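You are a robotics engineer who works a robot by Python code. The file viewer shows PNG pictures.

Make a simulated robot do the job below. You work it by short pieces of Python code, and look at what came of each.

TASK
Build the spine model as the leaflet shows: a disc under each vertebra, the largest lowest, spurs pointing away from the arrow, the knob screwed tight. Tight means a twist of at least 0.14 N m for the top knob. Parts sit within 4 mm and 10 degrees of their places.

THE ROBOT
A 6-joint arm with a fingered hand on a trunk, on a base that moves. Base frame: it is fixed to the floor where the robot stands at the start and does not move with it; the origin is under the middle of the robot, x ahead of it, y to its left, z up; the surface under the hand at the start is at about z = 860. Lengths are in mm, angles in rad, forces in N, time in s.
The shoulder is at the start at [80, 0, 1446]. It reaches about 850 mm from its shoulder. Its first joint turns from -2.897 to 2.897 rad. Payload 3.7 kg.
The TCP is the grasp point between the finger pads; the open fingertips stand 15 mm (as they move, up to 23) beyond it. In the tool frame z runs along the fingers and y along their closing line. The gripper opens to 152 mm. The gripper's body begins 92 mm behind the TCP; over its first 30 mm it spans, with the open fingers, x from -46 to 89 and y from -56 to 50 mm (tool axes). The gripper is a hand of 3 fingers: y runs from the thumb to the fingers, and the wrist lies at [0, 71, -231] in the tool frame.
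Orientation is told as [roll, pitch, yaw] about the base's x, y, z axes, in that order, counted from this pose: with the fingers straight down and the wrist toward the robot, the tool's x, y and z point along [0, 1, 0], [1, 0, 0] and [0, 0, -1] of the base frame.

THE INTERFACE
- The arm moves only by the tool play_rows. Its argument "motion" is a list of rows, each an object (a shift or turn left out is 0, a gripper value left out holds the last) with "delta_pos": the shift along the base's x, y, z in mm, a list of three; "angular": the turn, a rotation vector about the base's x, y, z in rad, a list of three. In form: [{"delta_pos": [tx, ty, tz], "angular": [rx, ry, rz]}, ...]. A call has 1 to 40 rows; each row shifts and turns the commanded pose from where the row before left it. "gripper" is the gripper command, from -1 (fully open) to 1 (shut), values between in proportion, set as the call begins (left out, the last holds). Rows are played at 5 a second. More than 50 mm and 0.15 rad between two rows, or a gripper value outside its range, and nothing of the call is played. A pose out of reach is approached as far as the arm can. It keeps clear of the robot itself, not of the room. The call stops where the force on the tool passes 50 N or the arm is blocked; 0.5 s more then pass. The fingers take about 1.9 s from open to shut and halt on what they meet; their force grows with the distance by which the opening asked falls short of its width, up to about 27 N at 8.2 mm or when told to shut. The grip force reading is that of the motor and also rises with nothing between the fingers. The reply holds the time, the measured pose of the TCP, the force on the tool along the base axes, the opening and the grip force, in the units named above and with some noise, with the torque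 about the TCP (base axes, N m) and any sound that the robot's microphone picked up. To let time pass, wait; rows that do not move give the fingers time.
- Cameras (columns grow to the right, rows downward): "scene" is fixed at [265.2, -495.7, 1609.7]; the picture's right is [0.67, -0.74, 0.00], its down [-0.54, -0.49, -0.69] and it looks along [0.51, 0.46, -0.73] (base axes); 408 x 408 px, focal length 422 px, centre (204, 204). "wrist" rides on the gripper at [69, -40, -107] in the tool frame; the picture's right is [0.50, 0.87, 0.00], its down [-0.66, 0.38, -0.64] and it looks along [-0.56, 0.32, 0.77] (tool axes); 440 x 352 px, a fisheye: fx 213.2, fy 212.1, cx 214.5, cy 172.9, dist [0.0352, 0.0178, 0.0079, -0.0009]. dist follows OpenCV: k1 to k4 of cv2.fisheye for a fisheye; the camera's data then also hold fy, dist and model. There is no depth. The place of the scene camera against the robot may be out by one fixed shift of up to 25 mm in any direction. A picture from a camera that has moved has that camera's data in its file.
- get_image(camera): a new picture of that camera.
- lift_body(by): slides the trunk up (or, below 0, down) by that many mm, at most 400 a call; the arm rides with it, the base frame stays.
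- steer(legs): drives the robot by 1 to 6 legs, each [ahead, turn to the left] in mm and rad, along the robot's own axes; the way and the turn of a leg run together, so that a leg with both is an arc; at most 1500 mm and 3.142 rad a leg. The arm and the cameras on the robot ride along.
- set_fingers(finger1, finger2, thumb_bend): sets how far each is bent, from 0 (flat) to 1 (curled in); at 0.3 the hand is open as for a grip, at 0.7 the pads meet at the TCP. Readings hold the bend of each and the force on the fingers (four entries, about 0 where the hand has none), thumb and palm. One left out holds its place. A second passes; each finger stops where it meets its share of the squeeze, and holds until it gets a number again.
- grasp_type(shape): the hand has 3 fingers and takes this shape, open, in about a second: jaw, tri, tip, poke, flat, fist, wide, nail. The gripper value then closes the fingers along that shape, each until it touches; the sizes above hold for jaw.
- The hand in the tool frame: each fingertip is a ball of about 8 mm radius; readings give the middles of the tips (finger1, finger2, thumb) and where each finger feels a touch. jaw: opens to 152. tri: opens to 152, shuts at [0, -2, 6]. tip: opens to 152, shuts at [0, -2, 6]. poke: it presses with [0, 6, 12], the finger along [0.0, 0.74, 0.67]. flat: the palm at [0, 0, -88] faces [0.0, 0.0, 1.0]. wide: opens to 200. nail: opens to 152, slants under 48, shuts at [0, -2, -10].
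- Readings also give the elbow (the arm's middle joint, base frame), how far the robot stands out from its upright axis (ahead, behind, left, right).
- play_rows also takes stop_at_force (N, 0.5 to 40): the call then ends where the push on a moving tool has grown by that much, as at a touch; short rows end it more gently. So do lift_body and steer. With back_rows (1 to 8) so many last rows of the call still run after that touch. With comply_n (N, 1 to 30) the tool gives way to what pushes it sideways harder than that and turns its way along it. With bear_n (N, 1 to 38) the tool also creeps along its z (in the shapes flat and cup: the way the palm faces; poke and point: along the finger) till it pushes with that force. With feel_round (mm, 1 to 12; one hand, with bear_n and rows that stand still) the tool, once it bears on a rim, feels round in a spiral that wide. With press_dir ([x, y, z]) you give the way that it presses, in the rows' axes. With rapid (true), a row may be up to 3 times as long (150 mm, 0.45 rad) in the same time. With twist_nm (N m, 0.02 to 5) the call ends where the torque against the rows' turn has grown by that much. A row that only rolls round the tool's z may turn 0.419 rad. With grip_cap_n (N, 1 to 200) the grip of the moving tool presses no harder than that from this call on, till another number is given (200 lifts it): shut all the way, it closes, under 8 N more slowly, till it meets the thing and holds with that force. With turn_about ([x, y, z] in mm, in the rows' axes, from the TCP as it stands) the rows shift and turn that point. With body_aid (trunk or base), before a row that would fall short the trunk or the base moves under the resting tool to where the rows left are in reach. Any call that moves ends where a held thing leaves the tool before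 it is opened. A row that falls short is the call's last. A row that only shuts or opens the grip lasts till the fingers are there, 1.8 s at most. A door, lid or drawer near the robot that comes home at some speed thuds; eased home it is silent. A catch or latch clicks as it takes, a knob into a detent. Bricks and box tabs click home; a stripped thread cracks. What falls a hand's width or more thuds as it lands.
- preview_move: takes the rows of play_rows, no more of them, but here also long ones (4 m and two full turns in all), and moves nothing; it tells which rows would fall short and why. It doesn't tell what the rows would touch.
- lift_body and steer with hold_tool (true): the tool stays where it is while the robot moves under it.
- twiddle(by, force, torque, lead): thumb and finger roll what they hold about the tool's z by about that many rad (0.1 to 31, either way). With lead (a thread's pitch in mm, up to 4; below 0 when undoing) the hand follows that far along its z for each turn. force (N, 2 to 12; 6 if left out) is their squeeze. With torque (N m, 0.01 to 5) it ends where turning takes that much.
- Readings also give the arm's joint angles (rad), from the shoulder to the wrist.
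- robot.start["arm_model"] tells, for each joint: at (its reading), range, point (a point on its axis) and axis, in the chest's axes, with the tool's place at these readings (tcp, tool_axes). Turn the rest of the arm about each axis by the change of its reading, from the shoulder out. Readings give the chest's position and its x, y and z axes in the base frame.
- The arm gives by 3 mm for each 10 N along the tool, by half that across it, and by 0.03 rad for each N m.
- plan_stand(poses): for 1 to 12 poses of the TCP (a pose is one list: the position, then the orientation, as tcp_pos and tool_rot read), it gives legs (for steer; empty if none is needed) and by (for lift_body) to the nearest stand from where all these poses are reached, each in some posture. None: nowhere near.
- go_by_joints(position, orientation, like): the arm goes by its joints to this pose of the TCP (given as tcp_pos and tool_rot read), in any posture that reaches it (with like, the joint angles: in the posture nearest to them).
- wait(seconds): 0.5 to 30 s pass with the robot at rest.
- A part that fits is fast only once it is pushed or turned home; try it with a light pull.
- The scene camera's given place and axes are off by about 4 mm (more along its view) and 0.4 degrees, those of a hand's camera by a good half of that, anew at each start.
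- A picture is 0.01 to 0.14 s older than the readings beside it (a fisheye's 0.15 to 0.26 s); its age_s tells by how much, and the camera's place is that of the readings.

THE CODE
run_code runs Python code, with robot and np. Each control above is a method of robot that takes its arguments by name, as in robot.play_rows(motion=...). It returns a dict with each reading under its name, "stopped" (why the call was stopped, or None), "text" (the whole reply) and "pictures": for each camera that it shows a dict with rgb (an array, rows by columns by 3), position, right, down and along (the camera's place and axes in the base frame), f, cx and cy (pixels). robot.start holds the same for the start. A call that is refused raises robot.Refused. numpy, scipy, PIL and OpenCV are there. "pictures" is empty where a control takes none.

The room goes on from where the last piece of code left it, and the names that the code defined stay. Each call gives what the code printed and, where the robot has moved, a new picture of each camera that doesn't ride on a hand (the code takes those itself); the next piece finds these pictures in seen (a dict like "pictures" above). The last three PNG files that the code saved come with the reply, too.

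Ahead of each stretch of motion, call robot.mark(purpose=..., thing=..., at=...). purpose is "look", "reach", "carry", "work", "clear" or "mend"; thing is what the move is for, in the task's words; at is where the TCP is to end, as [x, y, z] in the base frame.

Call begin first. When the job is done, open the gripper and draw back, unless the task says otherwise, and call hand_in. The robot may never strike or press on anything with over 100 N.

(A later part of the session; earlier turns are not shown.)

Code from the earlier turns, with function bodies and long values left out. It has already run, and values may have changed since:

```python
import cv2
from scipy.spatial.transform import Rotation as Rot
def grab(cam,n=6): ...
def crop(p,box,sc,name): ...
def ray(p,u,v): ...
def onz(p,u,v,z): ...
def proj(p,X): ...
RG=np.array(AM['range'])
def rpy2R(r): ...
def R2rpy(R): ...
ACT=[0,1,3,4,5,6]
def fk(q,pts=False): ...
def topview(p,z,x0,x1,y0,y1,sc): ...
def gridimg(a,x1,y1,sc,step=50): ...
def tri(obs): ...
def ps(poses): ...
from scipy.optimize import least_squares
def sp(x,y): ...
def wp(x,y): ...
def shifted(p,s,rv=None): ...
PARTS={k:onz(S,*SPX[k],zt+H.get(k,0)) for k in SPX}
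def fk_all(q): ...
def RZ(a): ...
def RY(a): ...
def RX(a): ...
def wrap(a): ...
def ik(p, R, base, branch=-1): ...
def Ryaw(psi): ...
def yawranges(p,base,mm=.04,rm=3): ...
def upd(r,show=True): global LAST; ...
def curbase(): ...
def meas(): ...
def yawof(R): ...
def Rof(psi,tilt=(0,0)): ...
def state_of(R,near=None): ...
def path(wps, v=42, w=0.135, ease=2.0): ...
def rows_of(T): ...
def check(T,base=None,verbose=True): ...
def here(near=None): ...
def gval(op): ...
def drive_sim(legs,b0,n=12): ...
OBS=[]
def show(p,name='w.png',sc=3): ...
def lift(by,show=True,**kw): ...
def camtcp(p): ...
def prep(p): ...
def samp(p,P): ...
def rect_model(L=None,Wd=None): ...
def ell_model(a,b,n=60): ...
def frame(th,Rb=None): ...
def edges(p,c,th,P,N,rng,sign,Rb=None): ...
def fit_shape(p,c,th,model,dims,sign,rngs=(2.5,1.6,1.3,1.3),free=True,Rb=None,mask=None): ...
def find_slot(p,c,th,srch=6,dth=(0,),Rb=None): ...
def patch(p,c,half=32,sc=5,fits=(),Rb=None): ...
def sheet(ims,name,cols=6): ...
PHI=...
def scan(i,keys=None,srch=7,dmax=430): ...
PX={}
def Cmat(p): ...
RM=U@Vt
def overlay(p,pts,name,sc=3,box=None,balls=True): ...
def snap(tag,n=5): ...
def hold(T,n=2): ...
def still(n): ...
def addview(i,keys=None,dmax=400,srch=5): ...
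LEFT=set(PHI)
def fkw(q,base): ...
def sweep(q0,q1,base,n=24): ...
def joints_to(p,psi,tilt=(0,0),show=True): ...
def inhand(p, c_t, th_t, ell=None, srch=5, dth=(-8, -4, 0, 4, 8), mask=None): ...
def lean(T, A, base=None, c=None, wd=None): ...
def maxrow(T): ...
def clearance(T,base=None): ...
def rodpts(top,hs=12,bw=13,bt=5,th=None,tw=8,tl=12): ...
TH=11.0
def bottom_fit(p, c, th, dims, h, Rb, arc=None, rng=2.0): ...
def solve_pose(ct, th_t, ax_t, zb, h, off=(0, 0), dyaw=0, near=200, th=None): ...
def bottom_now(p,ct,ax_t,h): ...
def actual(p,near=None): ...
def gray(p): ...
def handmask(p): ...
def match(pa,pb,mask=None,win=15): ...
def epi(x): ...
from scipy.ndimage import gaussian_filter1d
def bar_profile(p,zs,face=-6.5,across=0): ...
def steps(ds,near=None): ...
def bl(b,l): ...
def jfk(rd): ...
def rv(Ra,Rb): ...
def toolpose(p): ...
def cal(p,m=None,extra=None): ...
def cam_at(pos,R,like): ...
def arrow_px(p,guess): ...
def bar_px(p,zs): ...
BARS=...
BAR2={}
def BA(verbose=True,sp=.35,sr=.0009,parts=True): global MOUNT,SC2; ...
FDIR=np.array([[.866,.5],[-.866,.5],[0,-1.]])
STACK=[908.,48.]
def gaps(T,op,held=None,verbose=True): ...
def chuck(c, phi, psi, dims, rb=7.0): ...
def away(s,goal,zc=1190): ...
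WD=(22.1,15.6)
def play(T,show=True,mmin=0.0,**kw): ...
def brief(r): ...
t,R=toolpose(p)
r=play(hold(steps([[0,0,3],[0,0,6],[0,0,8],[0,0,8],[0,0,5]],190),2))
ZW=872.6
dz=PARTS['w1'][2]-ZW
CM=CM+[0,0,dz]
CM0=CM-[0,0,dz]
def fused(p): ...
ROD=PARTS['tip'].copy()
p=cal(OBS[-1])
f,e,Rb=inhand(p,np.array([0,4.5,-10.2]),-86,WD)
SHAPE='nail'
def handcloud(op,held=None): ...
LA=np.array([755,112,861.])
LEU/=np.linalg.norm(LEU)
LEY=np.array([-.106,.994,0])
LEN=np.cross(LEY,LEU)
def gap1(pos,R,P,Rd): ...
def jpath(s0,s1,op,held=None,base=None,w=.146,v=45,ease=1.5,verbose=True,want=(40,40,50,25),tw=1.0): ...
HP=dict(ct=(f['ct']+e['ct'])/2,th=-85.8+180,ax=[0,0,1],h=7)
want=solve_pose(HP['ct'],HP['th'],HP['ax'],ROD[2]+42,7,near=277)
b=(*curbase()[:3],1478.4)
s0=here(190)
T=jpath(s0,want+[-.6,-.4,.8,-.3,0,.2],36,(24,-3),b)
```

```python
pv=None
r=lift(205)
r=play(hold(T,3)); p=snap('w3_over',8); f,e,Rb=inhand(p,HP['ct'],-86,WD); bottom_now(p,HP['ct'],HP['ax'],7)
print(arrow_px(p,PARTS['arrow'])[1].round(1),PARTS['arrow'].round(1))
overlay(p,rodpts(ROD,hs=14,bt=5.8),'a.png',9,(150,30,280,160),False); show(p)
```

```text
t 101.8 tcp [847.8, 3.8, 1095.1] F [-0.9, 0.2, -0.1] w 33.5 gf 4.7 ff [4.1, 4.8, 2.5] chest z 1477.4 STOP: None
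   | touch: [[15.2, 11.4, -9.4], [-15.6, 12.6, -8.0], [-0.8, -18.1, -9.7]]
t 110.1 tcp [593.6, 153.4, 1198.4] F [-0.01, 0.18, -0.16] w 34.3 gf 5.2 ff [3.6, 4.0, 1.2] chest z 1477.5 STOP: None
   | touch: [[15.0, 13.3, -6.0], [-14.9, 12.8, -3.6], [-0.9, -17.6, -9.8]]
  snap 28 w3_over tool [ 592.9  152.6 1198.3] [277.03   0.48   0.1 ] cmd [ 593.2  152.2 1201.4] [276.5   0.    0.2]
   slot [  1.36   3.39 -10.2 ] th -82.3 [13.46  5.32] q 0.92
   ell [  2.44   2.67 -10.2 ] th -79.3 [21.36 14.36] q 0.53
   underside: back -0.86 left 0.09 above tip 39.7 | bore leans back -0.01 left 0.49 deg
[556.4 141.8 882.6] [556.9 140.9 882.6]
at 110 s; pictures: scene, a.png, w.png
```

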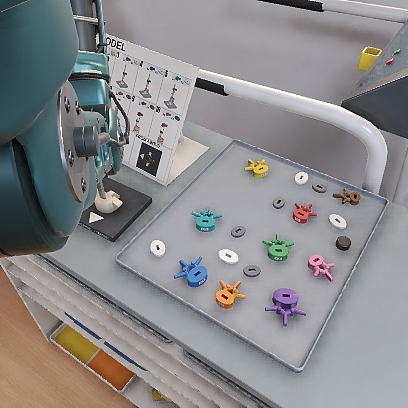

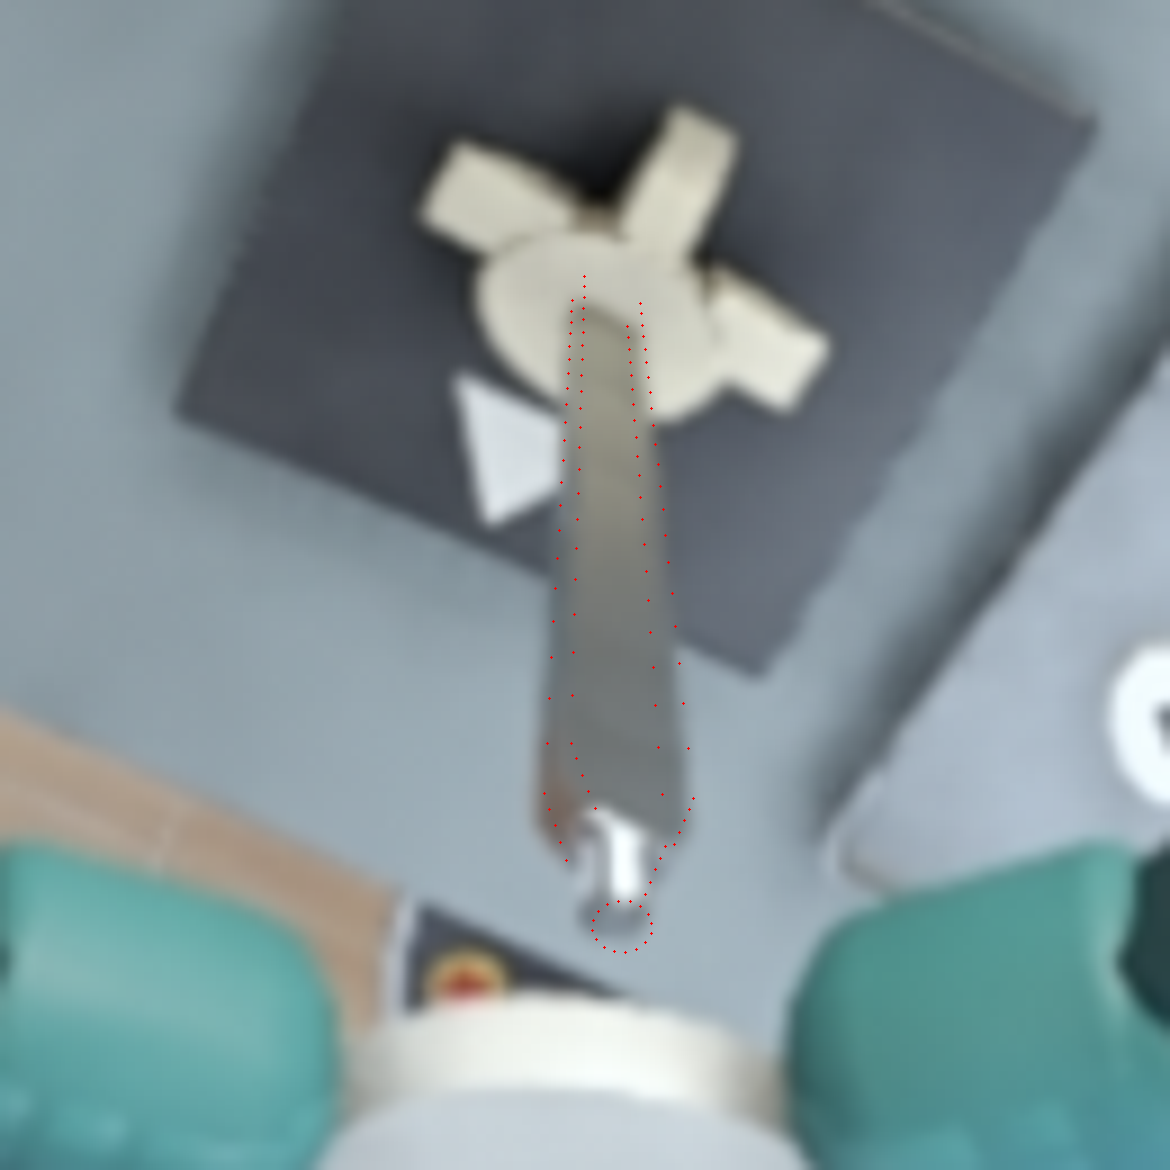

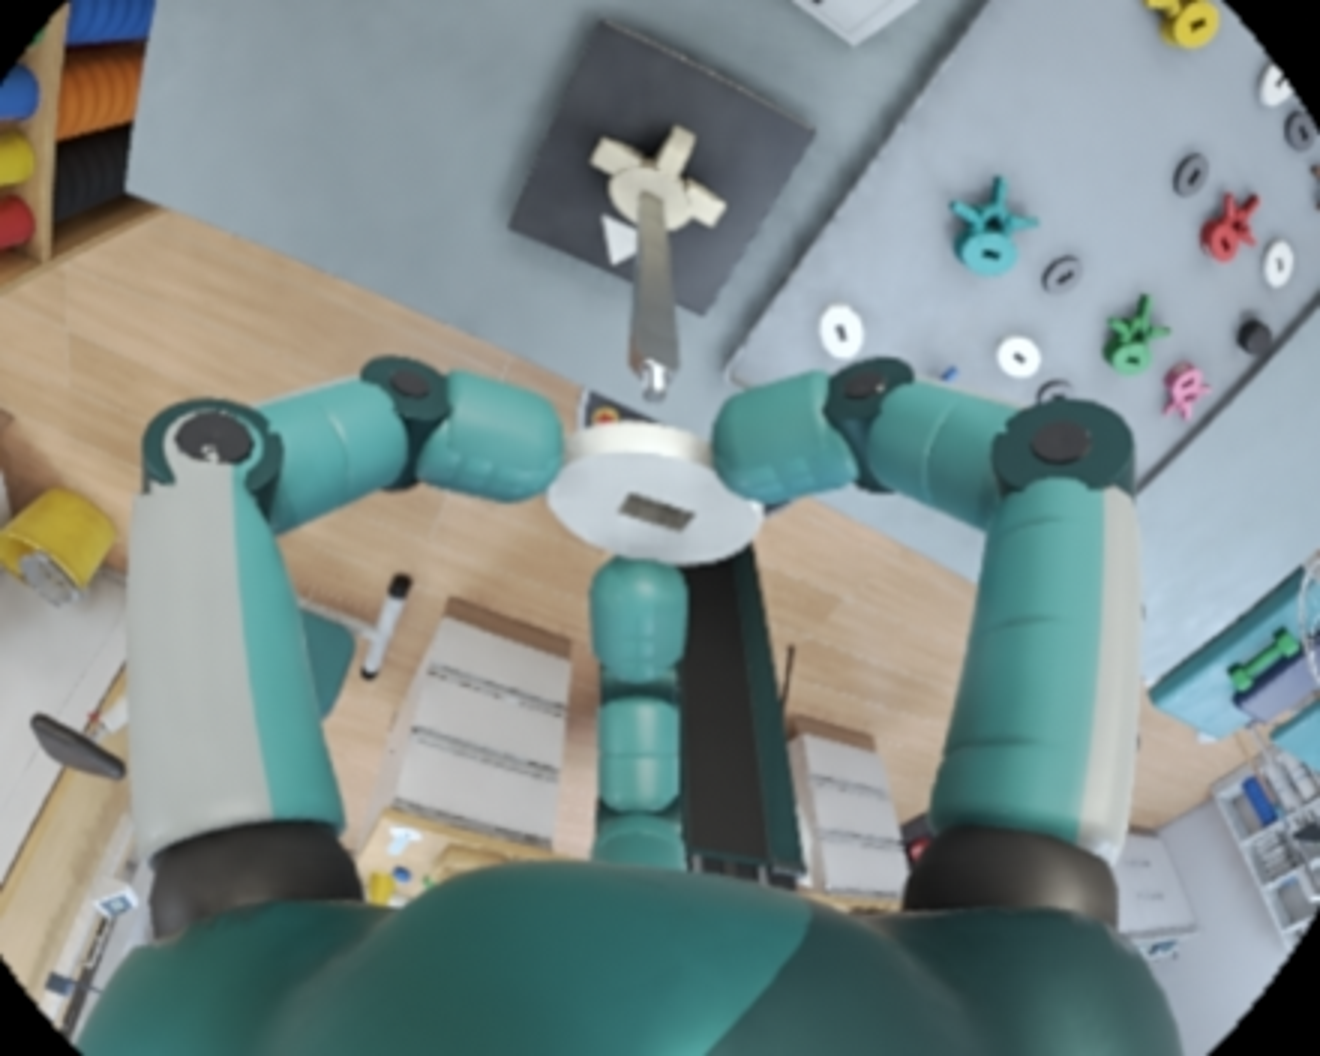

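```python
def teal(I): return (I[...,1]-I[...,0]>28)&(I[...,2]-I[...,0]>18)
def fit6(p,c,Rp,dims,h,iters=(2.5,2.5,1.8,1.5,1.2,1.2),arc=None,noteal=True,prior=(3,.15),sl=(14.15,6.05),bottom=True):
    # c: centre of the top face; Rp: part axes (x spur, z up)
    c=np.array(c,float); Rp=Rp.copy(); c0=c.copy(); R0_=Rp.copy()
    for rng in iters:
        v=Rp.T@(p['position']-c); sets=[]
        P,N=rect_model(*sl); sets.append((P,N,0,1,1.5))
        P,N=ell_model(*dims,n=72); ang=np.abs(np.degrees(np.arctan2(P[:,1]/dims[0],P[:,0]/dims[1])))
        keep=ang>(arc or -1); face=((v[:2]-P)*N).sum(1)/np.linalg.norm(v[:2])
        sets.append((P[keep],N[keep],0,0,1.))
        k2=keep&(face>.3)
        if bottom and k2.any(): sets.append((P[k2],N[k2],h,0,.7))
        Js=[];os=[];ws=[];pts=[]
        for P,N,d,sg,wt in sets:
            cc=c-Rp[:,2]*d; off,gm,ok=edges(p,cc,0,P,N,rng if sg==0 else min(rng,2),sg,Rp)
            if noteal and sg==0: ok&=~teal(samp(p,cc+(P-N*1.2)@Rp[:,:2].T))
            ok&=gm>5
            X=np.c_[P,np.full(len(P),-d)]; V=v-X; n3=np.c_[N,-(N*V[:,:2]).sum(1)/V[:,2]]
            Js.append(np.c_[n3,np.cross(X,n3)]); os.append(off); ws.append(ok*wt); pts.append(cc+(P+N*off[:,None])@Rp[:,:2].T)
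        J=np.vstack(Js); o=np.concatenate(os); w0=np.concatenate(ws); w=w0.copy()
        cur=np.r_[Rp.T@(c-c0),Rp.T@Rot.from_matrix(Rp@R0_.T).as_rotvec()]
        lam=np.diag(np.array([.01,.01,1/prior[0],1/prior[1],1/prior[1],.1])**2)*.3**2
        for _ in range(8):
            x=np.linalg.solve(J.T@(J*w[:,None])+lam,J.T@(w*o)-lam@cur); e=o-J@x; w=w0/(1+(e/.3)**2)
        c=c+Rp@x[:3]; Rp=Rp@Rot.from_rotvec(x[3:]).as_matrix()
    sd=np.sqrt(np.diag(np.linalg.inv(J.T@(J*w[:,None])+lam)))*.3
    t,R=toolpose(p); sp_=R.T@Rp[:,0]
    out=dict(c=c,Rp=Rp,ct=R.T@(c-t),ax=-R.T@Rp[:,2],th=np.degrees(np.arctan2(sp_[0],sp_[1])),h=h,pts=np.vstack(pts)[w>.35*w0+1e-6],q=w.sum()/w0.sum(),dims=dims)
    print('   fit6 ct',out['ct'].round(2),'lean',np.degrees(out['ax'][:2]).round(1),'th %.1f'%out['th'],'q %.2f'%out['q'],'sd',sd[:3].round(2),np.degrees(sd[3:]).round(1))
    return out
def start6(p,HP):
    t,R=toolpose(p); z=-np.array(HP['ax'],float); z/=np.linalg.norm(z); a=np.radians(HP['th']); x=np.array([np.sin(a),np.cos(a),0]); x-=z*(x@z); x/=np.linalg.norm(x)
    return t+R@HP['ct'],R@np.array([x,np.cross(z,x),z]).T
def draw6(p,F,name,box=(160,110,275,215),sc=10):
    P,_=ell_model(*F['dims'],n=48); Q,_=rect_model(14.15,6.05); M=F['Rp'][:,:2]
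    overlay(p,list(F['c']+P@M.T)+list(F['c']+Q@M.T)+list(F['c']-F['Rp'][:,2]*F['h']+P[::2]@M.T),name,sc,box,False)
WD=(22.07,15.5)
H0=dict(ct=np.array([0,4.5,-10.2]),th=-86,ax=[0,0,1],h=7)
for i in (26,27):
    q=cal(OBS[i]); F=fit6(q,*start6(q,H0),WD,7)
for ax,z in (([0,0,1],-10.2),([.1,-.12,1],-7),([.15,-.2,1],-6)):
    F=fit6(p,*start6(p,dict(ct=np.array([1.36,3.39,-10.2])+np.array([-.75,.45,1])*(z+10.2),th=-83,ax=ax)),WD,7,prior=(4,.3))
draw6(p,F,'a.png')
```

```text
fit6 ct [-0.24  4.6  -9.72] lean [-0.6  0.3] th -85.1 q 0.76 sd [0.28 0.13 0.4 ] [0.6 0.5 1. ]
   fit6 ct [  0.95   3.96 -11.51] lean [ 1.3 -1.3] th -87.3 q 0.69 sd [0.3  0.15 0.4 ] [0.6 0.5 0.9]
   fit6 ct [ 0.63  4.09 -9.14] lean [ 8.3 -6. ] th -87.4 q 0.68 sd [0.43 0.22 0.43] [0.5 0.4 1.1]
   fit6 ct [ 0.59  4.11 -9.08] lean [ 8.3 -6. ] th -87.3 q 0.68 sd [0.43 0.21 0.43] [0.5 0.4 1.1]
   fit6 ct [ 0.57  4.12 -9.06] lean [ 8.3 -6. ] th -87.3 q 0.69 sd [0.43 0.21 0.43] [0.5 0.4 1.1]
at 110 s; pictures: a.png
```

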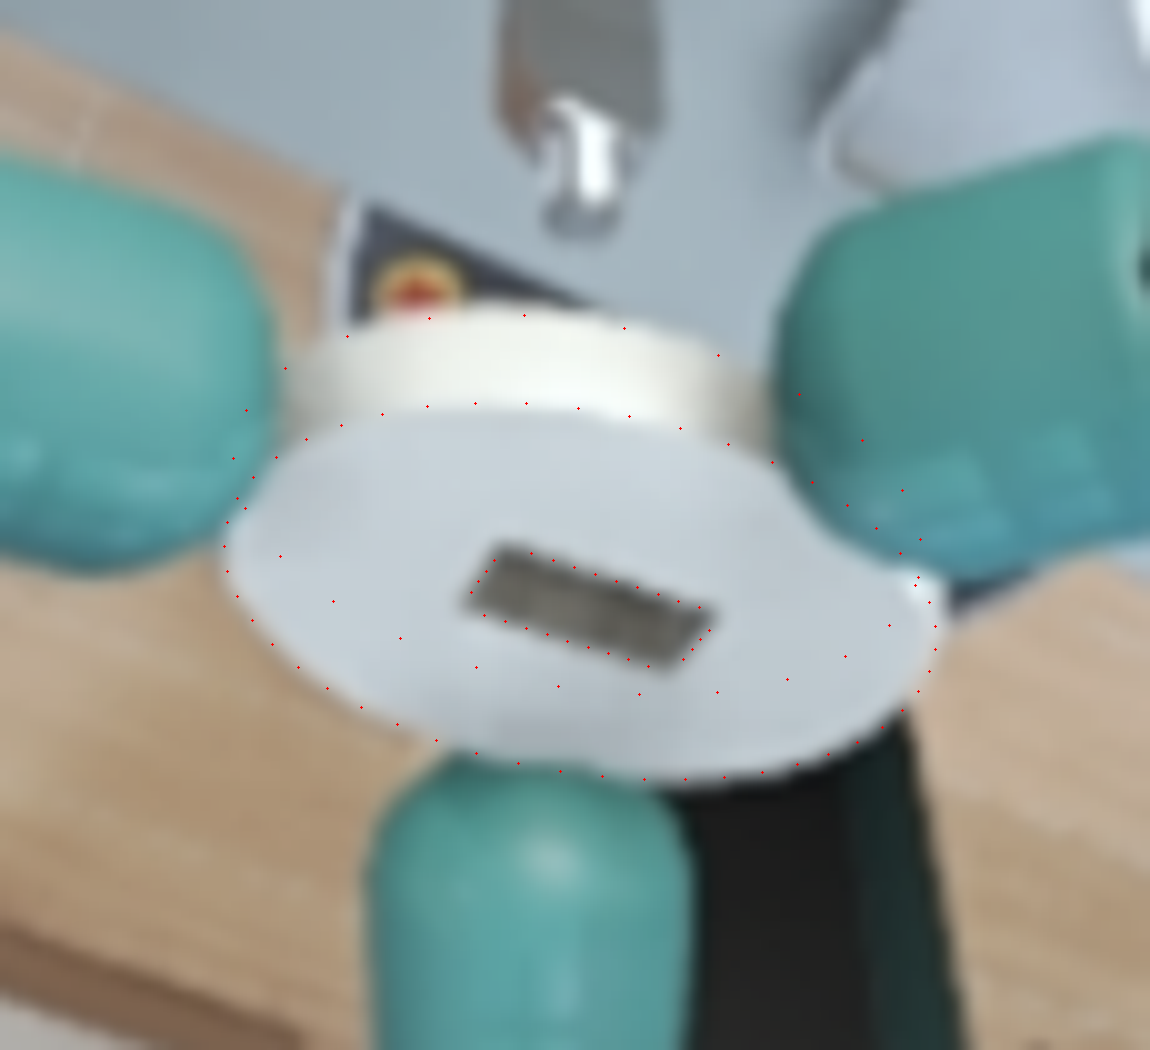

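```python
LEFT.discard('w3'); W3NOW=PARTS['w3'].copy(); PARTS['w3']=np.array([833.5,25,872.6])
for k in ('w1','w2','teal','green','g1'):
    f=find_slot(p,PARTS[k],PHI[k],4)
    if f and f['score']>6: PX[(28,k)]=proj(p,f['c']); print(k,(f['c']-PARTS[k]).round(1),round(f['q'],2))
PX[(28,'tip')]=np.array([160+582/10-.5,110+215/10-.5])
def bar_sil(p,zs):
    # middle of the bar's outline, across the line of sight
    v=ROD[:2]-p['position'][:2]; v/=np.linalg.norm(v); u=np.array([-v[1],v[0],0]); M=frame(TH)
    half=abs(u@M[:,0])*2.9+abs(u@M[:,1])*6.7; out=[]
    for z in zs:
        c=np.array([ROD[0],ROD[1],z]); s=np.arange(-2.2,2.21,.1); ed=[];gs=[]
        for sg in (-1,1):
            cor=M@[sg*np.sign(u@M[:,0])*2.9,sg*np.sign(u@M[:,1])*6.7]
            I=samp(p,c+cor+np.outer(s,u)); G=np.linalg.norm(gaussian_filter1d(I,2.5,axis=0,order=1,mode='nearest'),axis=-1); i=G.argmax()
            w=np.clip(G-.7*G[i],0,None); ed.append((w*s).sum()/w.sum()); gs.append(G[i]*10)
        out.append((z,(ed[0]+ed[1])/2,ed[1]-ed[0],min(gs)))
    return np.array(out),u
o,u=bar_sil(p,np.arange(1060,1135,10)); print(o.round(2),u)
BARS[28]=[proj(p,np.array([ROD[0],ROD[1],z])+u*c) for z,c,w,g in o[::2] if g>15 and abs(w)<1.2]; BAR2[28]=[0,0]
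_BA=BA
XB,EB=BA(parts=False)
```

```text
w1 [0.5 0.6 0. ] 0.78
w2 [0.6 0.9 0. ] 0.83
teal [0.6 0.7 0. ] 0.82
green [0.3 1.7 0. ] 0.73
g1 [0.3 0.5 0. ] 0.77
[[1060.     -0.07   -1.35   14.68]
 [1070.     -0.03   -1.77   11.46]
 [1080.     -0.57    0.22    8.74]
 [1090.     -0.34    0.36   12.52]
 [1100.     -0.53   -0.26   41.29]
 [1110.     -0.81    0.05   39.38]
 [1120.     -0.6     0.18   38.13]
 [1130.     -0.65   -0.01   53.45]] [ 0.62952633 -0.77697915  0.        ]
cost 54.1 172 mount [2.31 2.26 1.97] [-0.0032  0.0032 -0.0018] sd [0.28 1.15 1.37] [0.001  0.0011 0.001 ] tool frame [  67.48  -37.83 -104.73] [872.75 872.78]
0 [-0.06 -0.04 -0.68] [0.     0.0006 0.0006]
1 [-1.7   1.92 -1.63] [0.0012 0.0008 0.0192]
2 [ 0.24  0.4  -0.19] [ 0.0002 -0.     -0.0002]
3 [-2.51 -0.67  0.11] [-0.0008  0.0056  0.0001]
4 [-0.42 -0.03 -1.96] [-0.0007  0.0012 -0.0002]
5 [ 0.27 -0.22  0.53] [-0.0003 -0.0003 -0.0002]
7 [-0.07  0.01  0.18] [-0.0001  0.0002  0.0002]
10 [-0.05 -0.03  0.09] [-0.0011  0.0012 -0.0001]
11 [-0.01  0.3   0.06] [ 0.0002  0.0002 -0.    ]
12 [ 0.03 -0.07 -0.01] [-0.0002  0.      0.    ]
13 [-0.06  0.15  0.03] [ 0.0003  0.0001 -0.    ]
14 [ 0.21 -0.23 -0.13] [-0.0002 -0.0002  0.    ]
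15 [ 0.04 -0.08 -0.02] [-0.0001 -0.0001  0.    ]
16 [-0.02  0.06 -0.04] [ 0.0002 -0.0001 -0.    ]
17 [-0.23 -0.03 -0.09] [ 0.      0.     -0.0002]
28 [-0.19 -0.18  0.21] [-0.0004 -0.     -0.0001]
arrow [556.7 141.3 882.4] [0.5 0.5 3. ]
tip [ 594.2  148.6 1161.6] [0.2 0.4 1.8]
at 110 s; pictures: none, as the robot has not moved
```

```python
PARTS.update(XB); ROD=XB['tip'].copy()
p=cal(OBS[28],extra=EB[28]); F=fit6(p,*start6(p,F),WD,7,prior=(4,.3))
def aim(p,F,above,k=1.,off=(0,0),near=None):
    # command that puts the bore over the rod, from the pose seen in picture p
    ax=np.array(F['ax'],float); near=here(near)[3]
    ax2=np.r_[ax[:2]*k,0]; ax2[2]=np.sqrt(1-ax2@ax2); ct=F['ct']+(ax-ax2)*F['h']
    act=actual(p,near); th=F['th']
    if F.get('sym',F['h']<8):
        th=min((th,th+180),key=lambda a:abs((TH-a-near+180)%360-180))
    want=solve_pose(ct,th,ax2,ROD[2]+above,F['h'],off=off,near=near)
    return here(near)+want-act
tgt=aim(p,F,4.5,.75,near=277); print(here(277).round(1),tgt.round(1))
T=hold(path([here(277),tgt],v=14,w=.06,ease=1.2),2); check(T)
r=play(T); p=snap('w3_4mm',6); F=fit6(p,*start6(p,F),WD,7,prior=(4,.3)); bottom_now(p,F['ct'],F['ax'],7); draw6(p,F,'a.png',(160,70,275,215),8)
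o,u=bar_sil(p,np.arange(1060,1135,10)); print(o.round(2))
```

```text
fit6 ct [ 0.45  4.32 -9.15] lean [ 8.3 -6. ] th -87.5 q 0.68 sd [0.43 0.22 0.43] [0.5 0.4 1.1]
[ 593.2  152.2 1201.4  276.5    0.     0.2] [ 592.5  151.5 1166.6  277.9   -5.8    5.6]
rows 6 joint margin 0.213 reach margin 81.3 max step 0.08 q end [-0.72  0.87  0.    1.29  0.52 -1.76  2.54] elbow end [ 472.  -75. 1284.] min elbow z 1274
t 111.8 tcp [593.1, 153.0, 1164.7] F [-0.11, 0.17, -0.19] w 33.6 gf 5.1 ff [4.3, 4.7, 1.2] chest z 1477.5 STOP: None
   | touch: [[14.9, 12.9, -4.8], [-15.4, 12.4, -2.7], [-1.4, -17.6, -10.3]]
  snap 29 w3_4mm tool [ 592.4  152.6 1163.8] [278.14  -5.13   5.54] cmd [ 592.5  151.5 1166.6] [277.93  -5.84   5.61]
   fit6 ct [ 0.23  4.34 -8.79] lean [ 8.5 -5.9] th -87.5 q 0.69 sd [0.42 0.21 0.41] [0.5 0.4 1.1]
   underside: back 0.30 left 0.71 above tip 4.2 | bore leans back 2.47 left 1.56 deg
[[1060.      0.25    1.27   33.32]
 [1070.     -0.33   -0.03   45.69]
 [1080.     -0.39   -0.35   40.36]
 [1090.     -0.32   -0.06   48.19]
 [1100.     -0.53   -0.18   47.08]
 [1110.     -0.42    0.08   38.81]
 [1120.     -0.59    0.09   44.48]
 [1130.     -0.56    0.62   59.63]]
at 112 s; pictures: scene, a.png
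```

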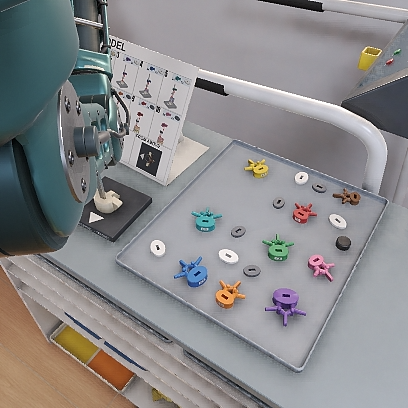

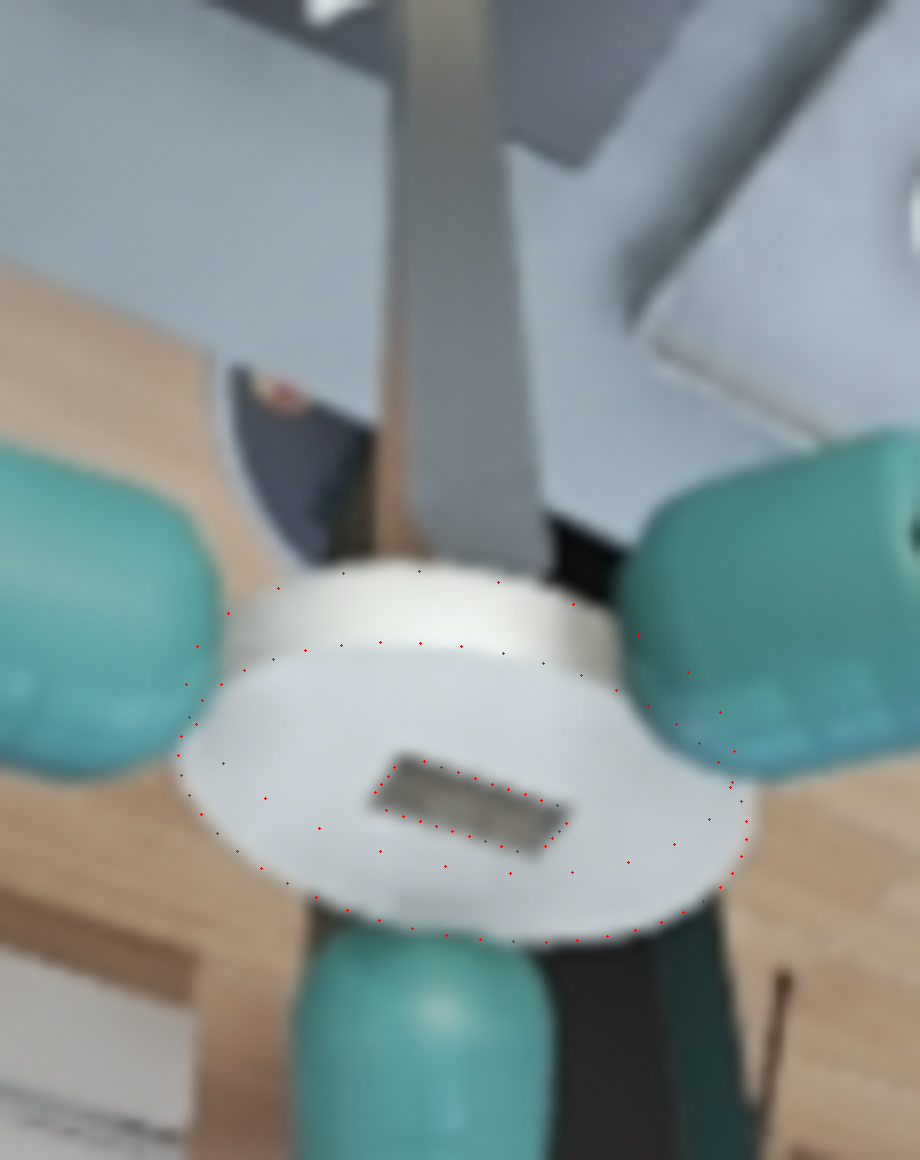

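```python
c=bl(-.4,-.3)
T=hold(steps([[*c,-2]]+[[0,0,-1.4]]*6+[[0,0,-2.5]]*4,277),2)
r=play(T,stop_at_force=1.8); p=snap('w3_in1'); F=fit6(p,*start6(p,F),WD,7,prior=(2,.1)); bottom_now(p,F['ct'],F['ax'],7); draw6(p,F,'a.png',(160,70,275,215),8)
```

```text
t 113.2 tcp [592.8, 151.6, 1160.4] F [0.7, -0.1, -0.5] w 33.5 gf 5.3 ff [4.0, 3.9, 1.6] chest z 1477.4 STOP: stopped in row 5: the force on the tool changed by as much as was asked; the commanded pose now lies on the row's line, as far along as the tool got
   | touch: [[14.5, 12.7, -5.7], [-15.1, 12.6, -3.2], [-1.7, -17.8, -9.8]]
  snap 30 w3_in1 tool [ 591.9  151.4 1159.4] [278.11  -5.49   5.49] cmd [ 592.1  151.2 1159.8] [277.93  -5.84   5.61]
   fit6 ct [ 0.42  4.3  -9.13] lean [ 8.1 -6.1] th -87.7 q 0.67 sd [0.41 0.21 0.41] [0.5 0.4 1.1]
   underside: back -0.24 left -0.22 above tip 0.1 | bore leans back 1.99 left 1.42 deg
at 113 s; pictures: scene, a.png
```

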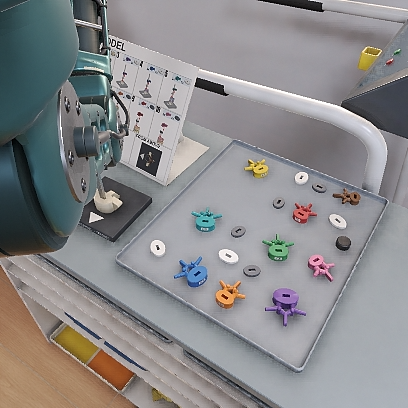

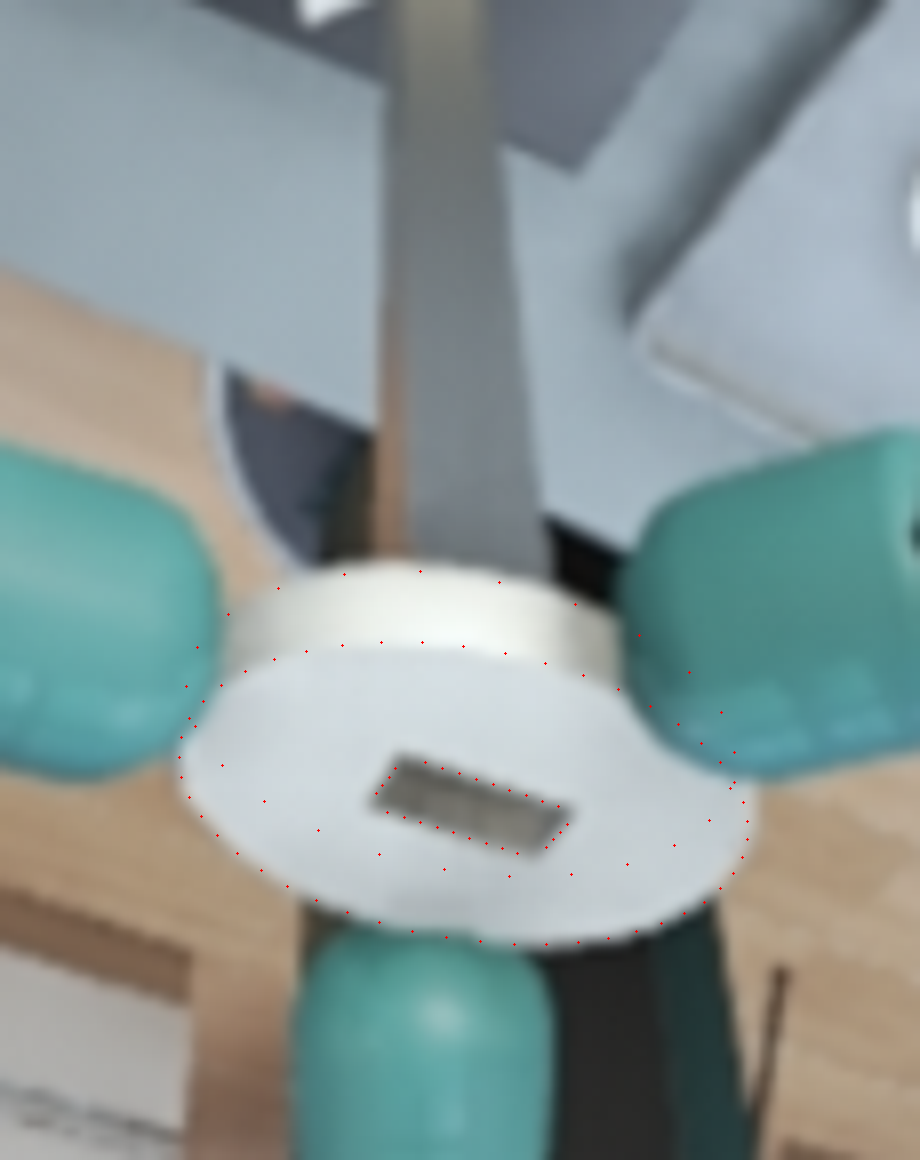

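```python
T=hold(steps([[0,0,-.9]]*4,277),3)
r=play(T,stop_at_force=3.5); print(r['ft_torque']); p=snap('w3_in2'); F=fit6(p,*start6(p,F),WD,7,prior=(2,.1)); bottom_now(p,F['ct'],F['ax'],7); draw6(p,F,'a.png',(160,70,275,215),8)
```

```text
t 115.1 tcp [593.2, 152.0, 1157.4] F [0.58, 0.06, -0.11] w 33.6 gf 4.3 ff [3.6, 3.6, 1.4] chest z 1477.5 STOP: None
   | touch: [[14.9, 12.9, -5.6], [-15.0, 13.5, -2.6], [-1.0, -17.8, -10.7]]
[0.01, 0.03, 0.02]
  snap 31 w3_in2 tool [ 592.3  151.4 1156.3] [278.11  -5.48   5.51] cmd [ 592.1  151.2 1156.2] [277.93  -5.84   5.61]
   fit6 ct [ 0.01  4.63 -8.17] lean [ 8.5 -5.9] th -86.4 q 0.68 sd [0.43 0.2  0.41] [0.5 0.4 1.1]
   underside: back -0.29 left -0.75 above tip -3.8 | bore leans back 2.35 left 1.20 deg
at 115 s; pictures: scene, a.png
```

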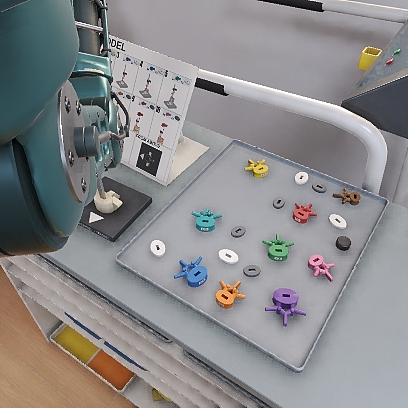

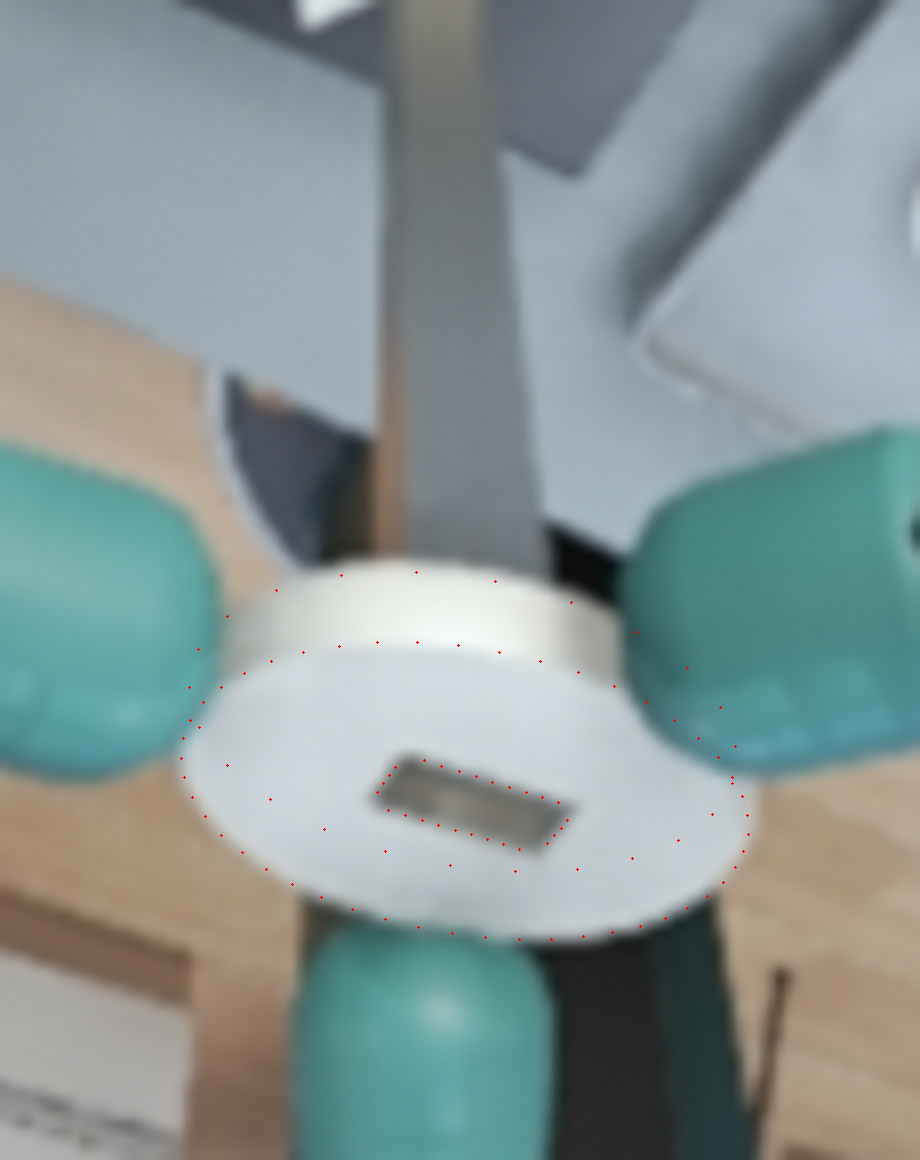

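```python
c=bl(.35,.3)
T=hold(steps([[*c,-1.5]]+[[0,0,-2.5]]*4+[[0,0,-3]]*5,277),2)
r=play(T,stop_at_force=3); print(r['ft_torque']); p=snap('w3_in3'); overlay(p,rodpts(ROD,hs=14,bt=5.8)[:16],'a.png',7,(150,90,290,250),False)
```

```text
t 118.0 tcp [593.1, 151.5, 1129.7] F [1.32, 0.51, 0.11] w 34.2 gf 3.5 ff [3.7, 3.7, 1.0] chest z 1477.5 STOP: None
   | touch: [[14.9, 12.5, -6.3], [-13.2, 13.2, -3.2], [-1.5, -18.1, -8.9]]
[-0.02, -0.01, -0.01]
  snap 32 w3_in3 tool [ 592.4  151.7 1129.9] [278.11  -5.46   5.57] cmd [ 592.4  151.5 1129.7] [277.93  -5.84   5.61]
at 118 s; pictures: scene, a.png
```

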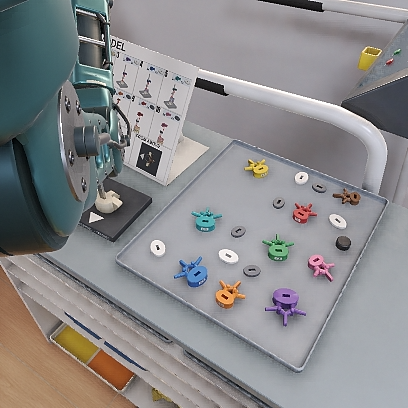

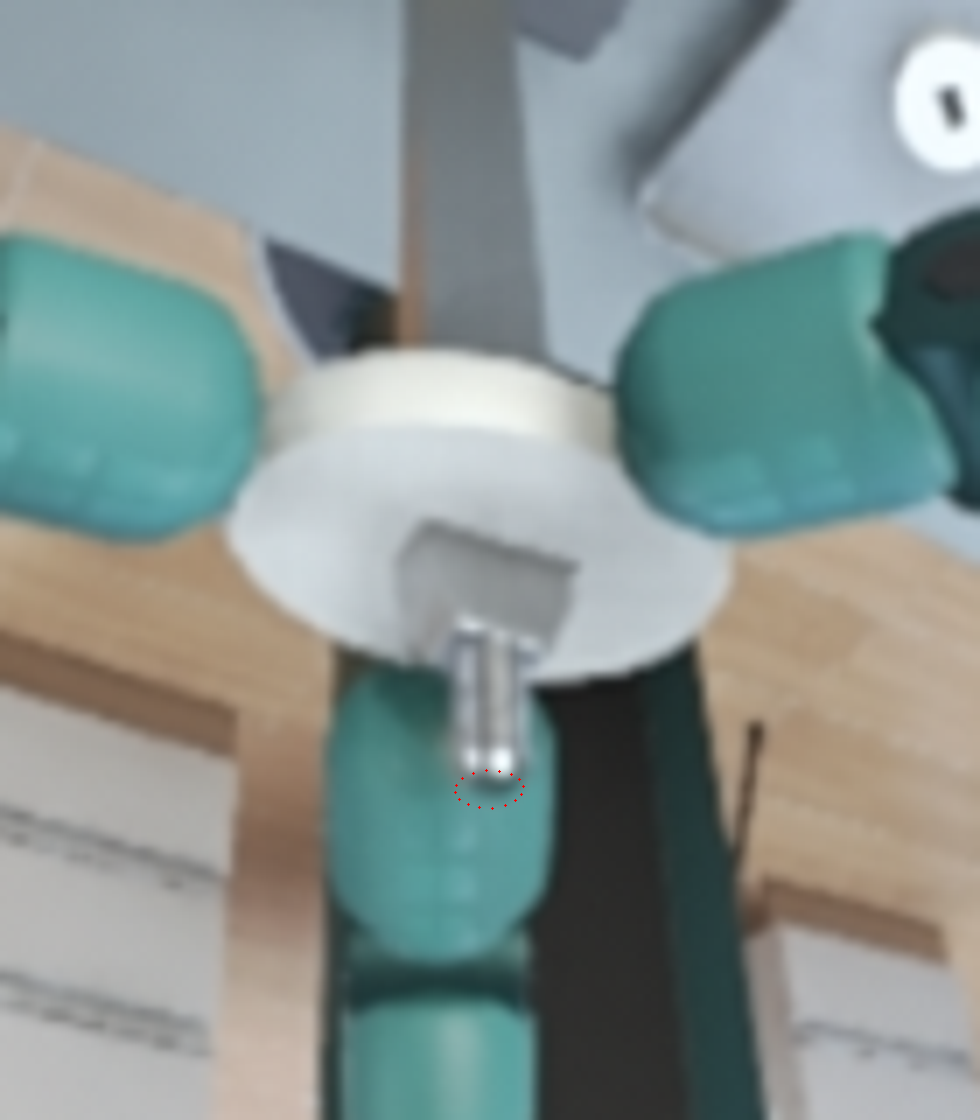

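```python
c=bl(.6,.15)
T=hold(steps([[*c,-4]]+[[0,0,-5]]*8,277),1)
r=play(T,stop_at_force=3.5); print(r['ft_torque'])
if r['stopped'] is None:
    robot.mark(purpose='clear',thing='white disc',at=[600,120,1190])
    r=upd(robot.grasp_type(shape='jaw')); SHAPE='jaw'
p=snap('w3_rel'); show(p)
```

```text
t 120.5 tcp [593.4, 153.3, 1087.6] F [-0.4, -0.5, 1.1] w 34.1 gf 4.1 ff [3.8, 3.8, 1.1] chest z 1477.5 STOP: None
   | touch: [[14.9, 13.3, -6.5], [-14.8, 13.5, -2.8], [-1.4, -16.7, -8.9]]
[0.03, 0.03, -0.01]
t 121.4 tcp [593.3, 153.5, 1087.8] F [-0.2, 0.7, -0.2] w 142.8 gf 0.0 ff [0.0, 0.0, 0.1] chest z 1477.5 STOP: None
  snap 33 w3_rel tool [ 592.6  152.3 1086.6] [278.12  -5.43   5.52] cmd [ 593.   151.8 1085.7] [277.93  -5.84   5.61]
at 122 s; pictures: scene, w.png
```

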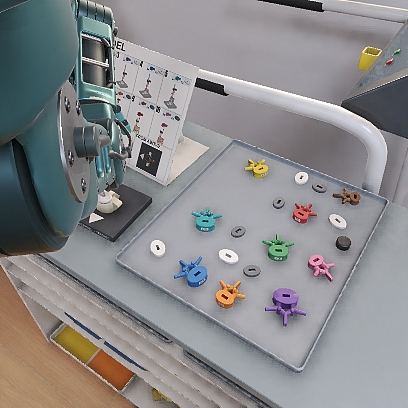

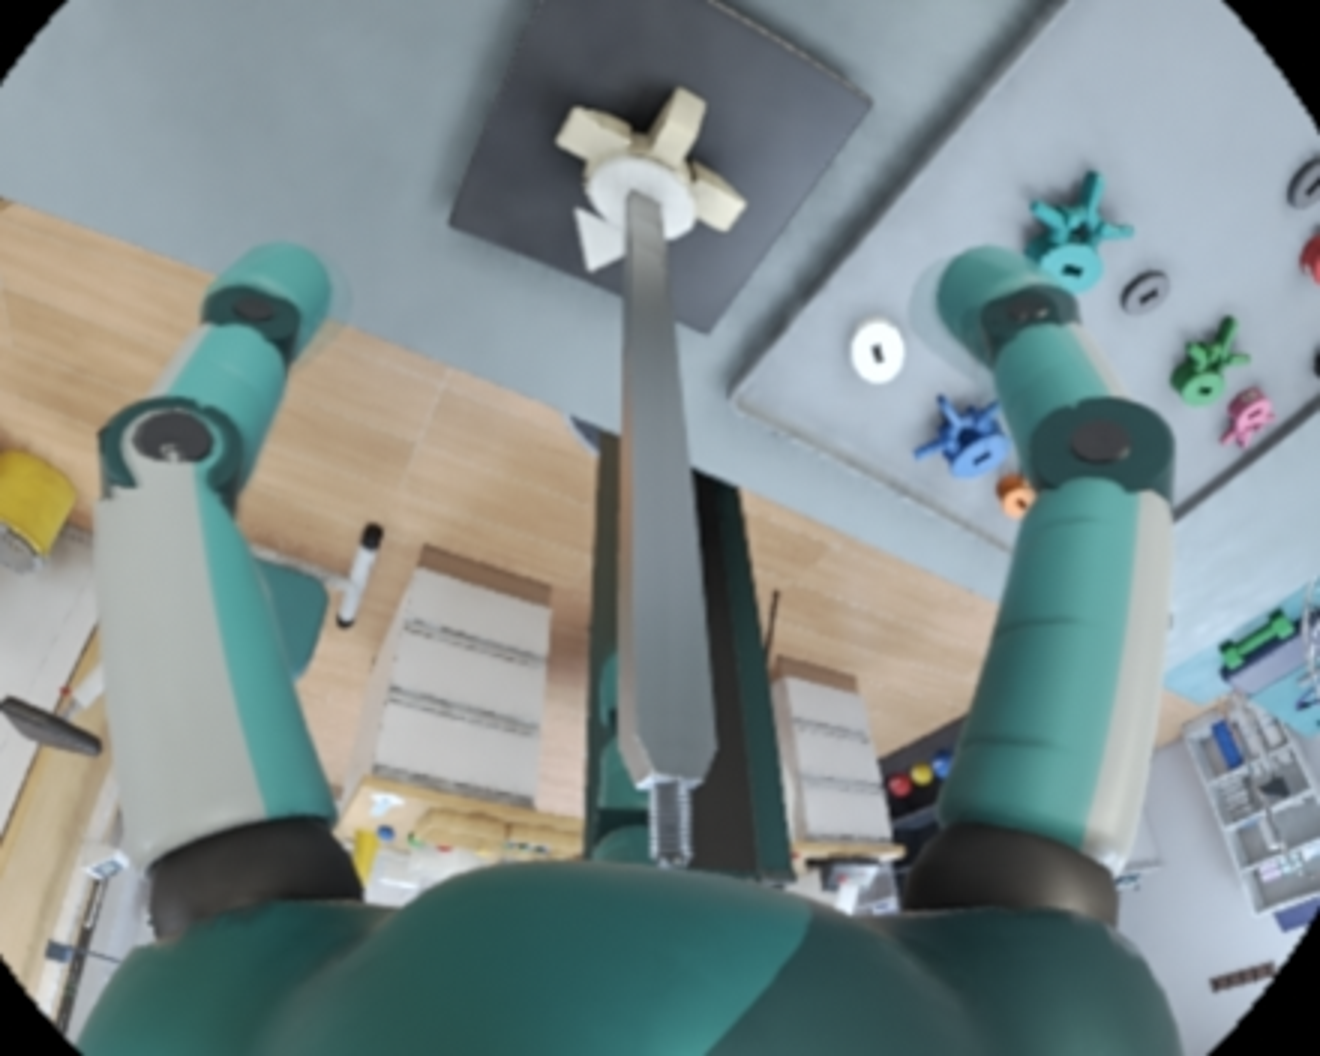

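```python
STACK[0]=917
def rpatch(p,k,z,half=58,sc=5.5,phi=None,c=None):
    c=np.array(PARTS[k] if c is None else c,float).copy(); c[2]=z; M=frame(PHI[k] if phi is None else phi)
    g=np.arange(half,-half,-1/sc); Y,X=np.meshgrid(g,g); a=np.clip(samp(p,c+np.stack([X+15,Y],-1)@M.T),0,255).astype(np.uint8).copy()
    for v in range(-40,71,10):
        for w in range(-50,51,10): cv2.circle(a,(int((half-w)*sc),int((half-(v-15))*sc)),2 if (v or w) else 4,(255,255,0),-1)
    return a
ims=[]
for i,k in ((2,'blue'),(2,'orange'),(5,'teal'),(7,'red')):
    q=cal(OBS[i],extra=EB.get(i)); ims.append(rpatch(q,k,877))
    f=fit_shape(q,PARTS[k],PHI[k],ell_model,dict(blue=(24,16.5),orange=(19,14),teal=(22,16),red=(17.5,13.5))[k],0,rngs=(2,1.5,1.2,1.2)); print(k,PARTS[k].round(1),f['dims'].round(1),round(f['th'],1))
sheet(ims,'a.png',2)
```

```text
blue [ 599.3 -142.7  885.3] [23.8 16.4] 85.8
orange [ 596.7 -218.6  882.1] [19.  14.1] 2.8
teal [717.1 -59.3 884.5] [22.4 16.2] 37.0
red [ 883.3 -208.5  881.7] [17.6 13. ] 2.3
at 122 s; pictures: a.png
```

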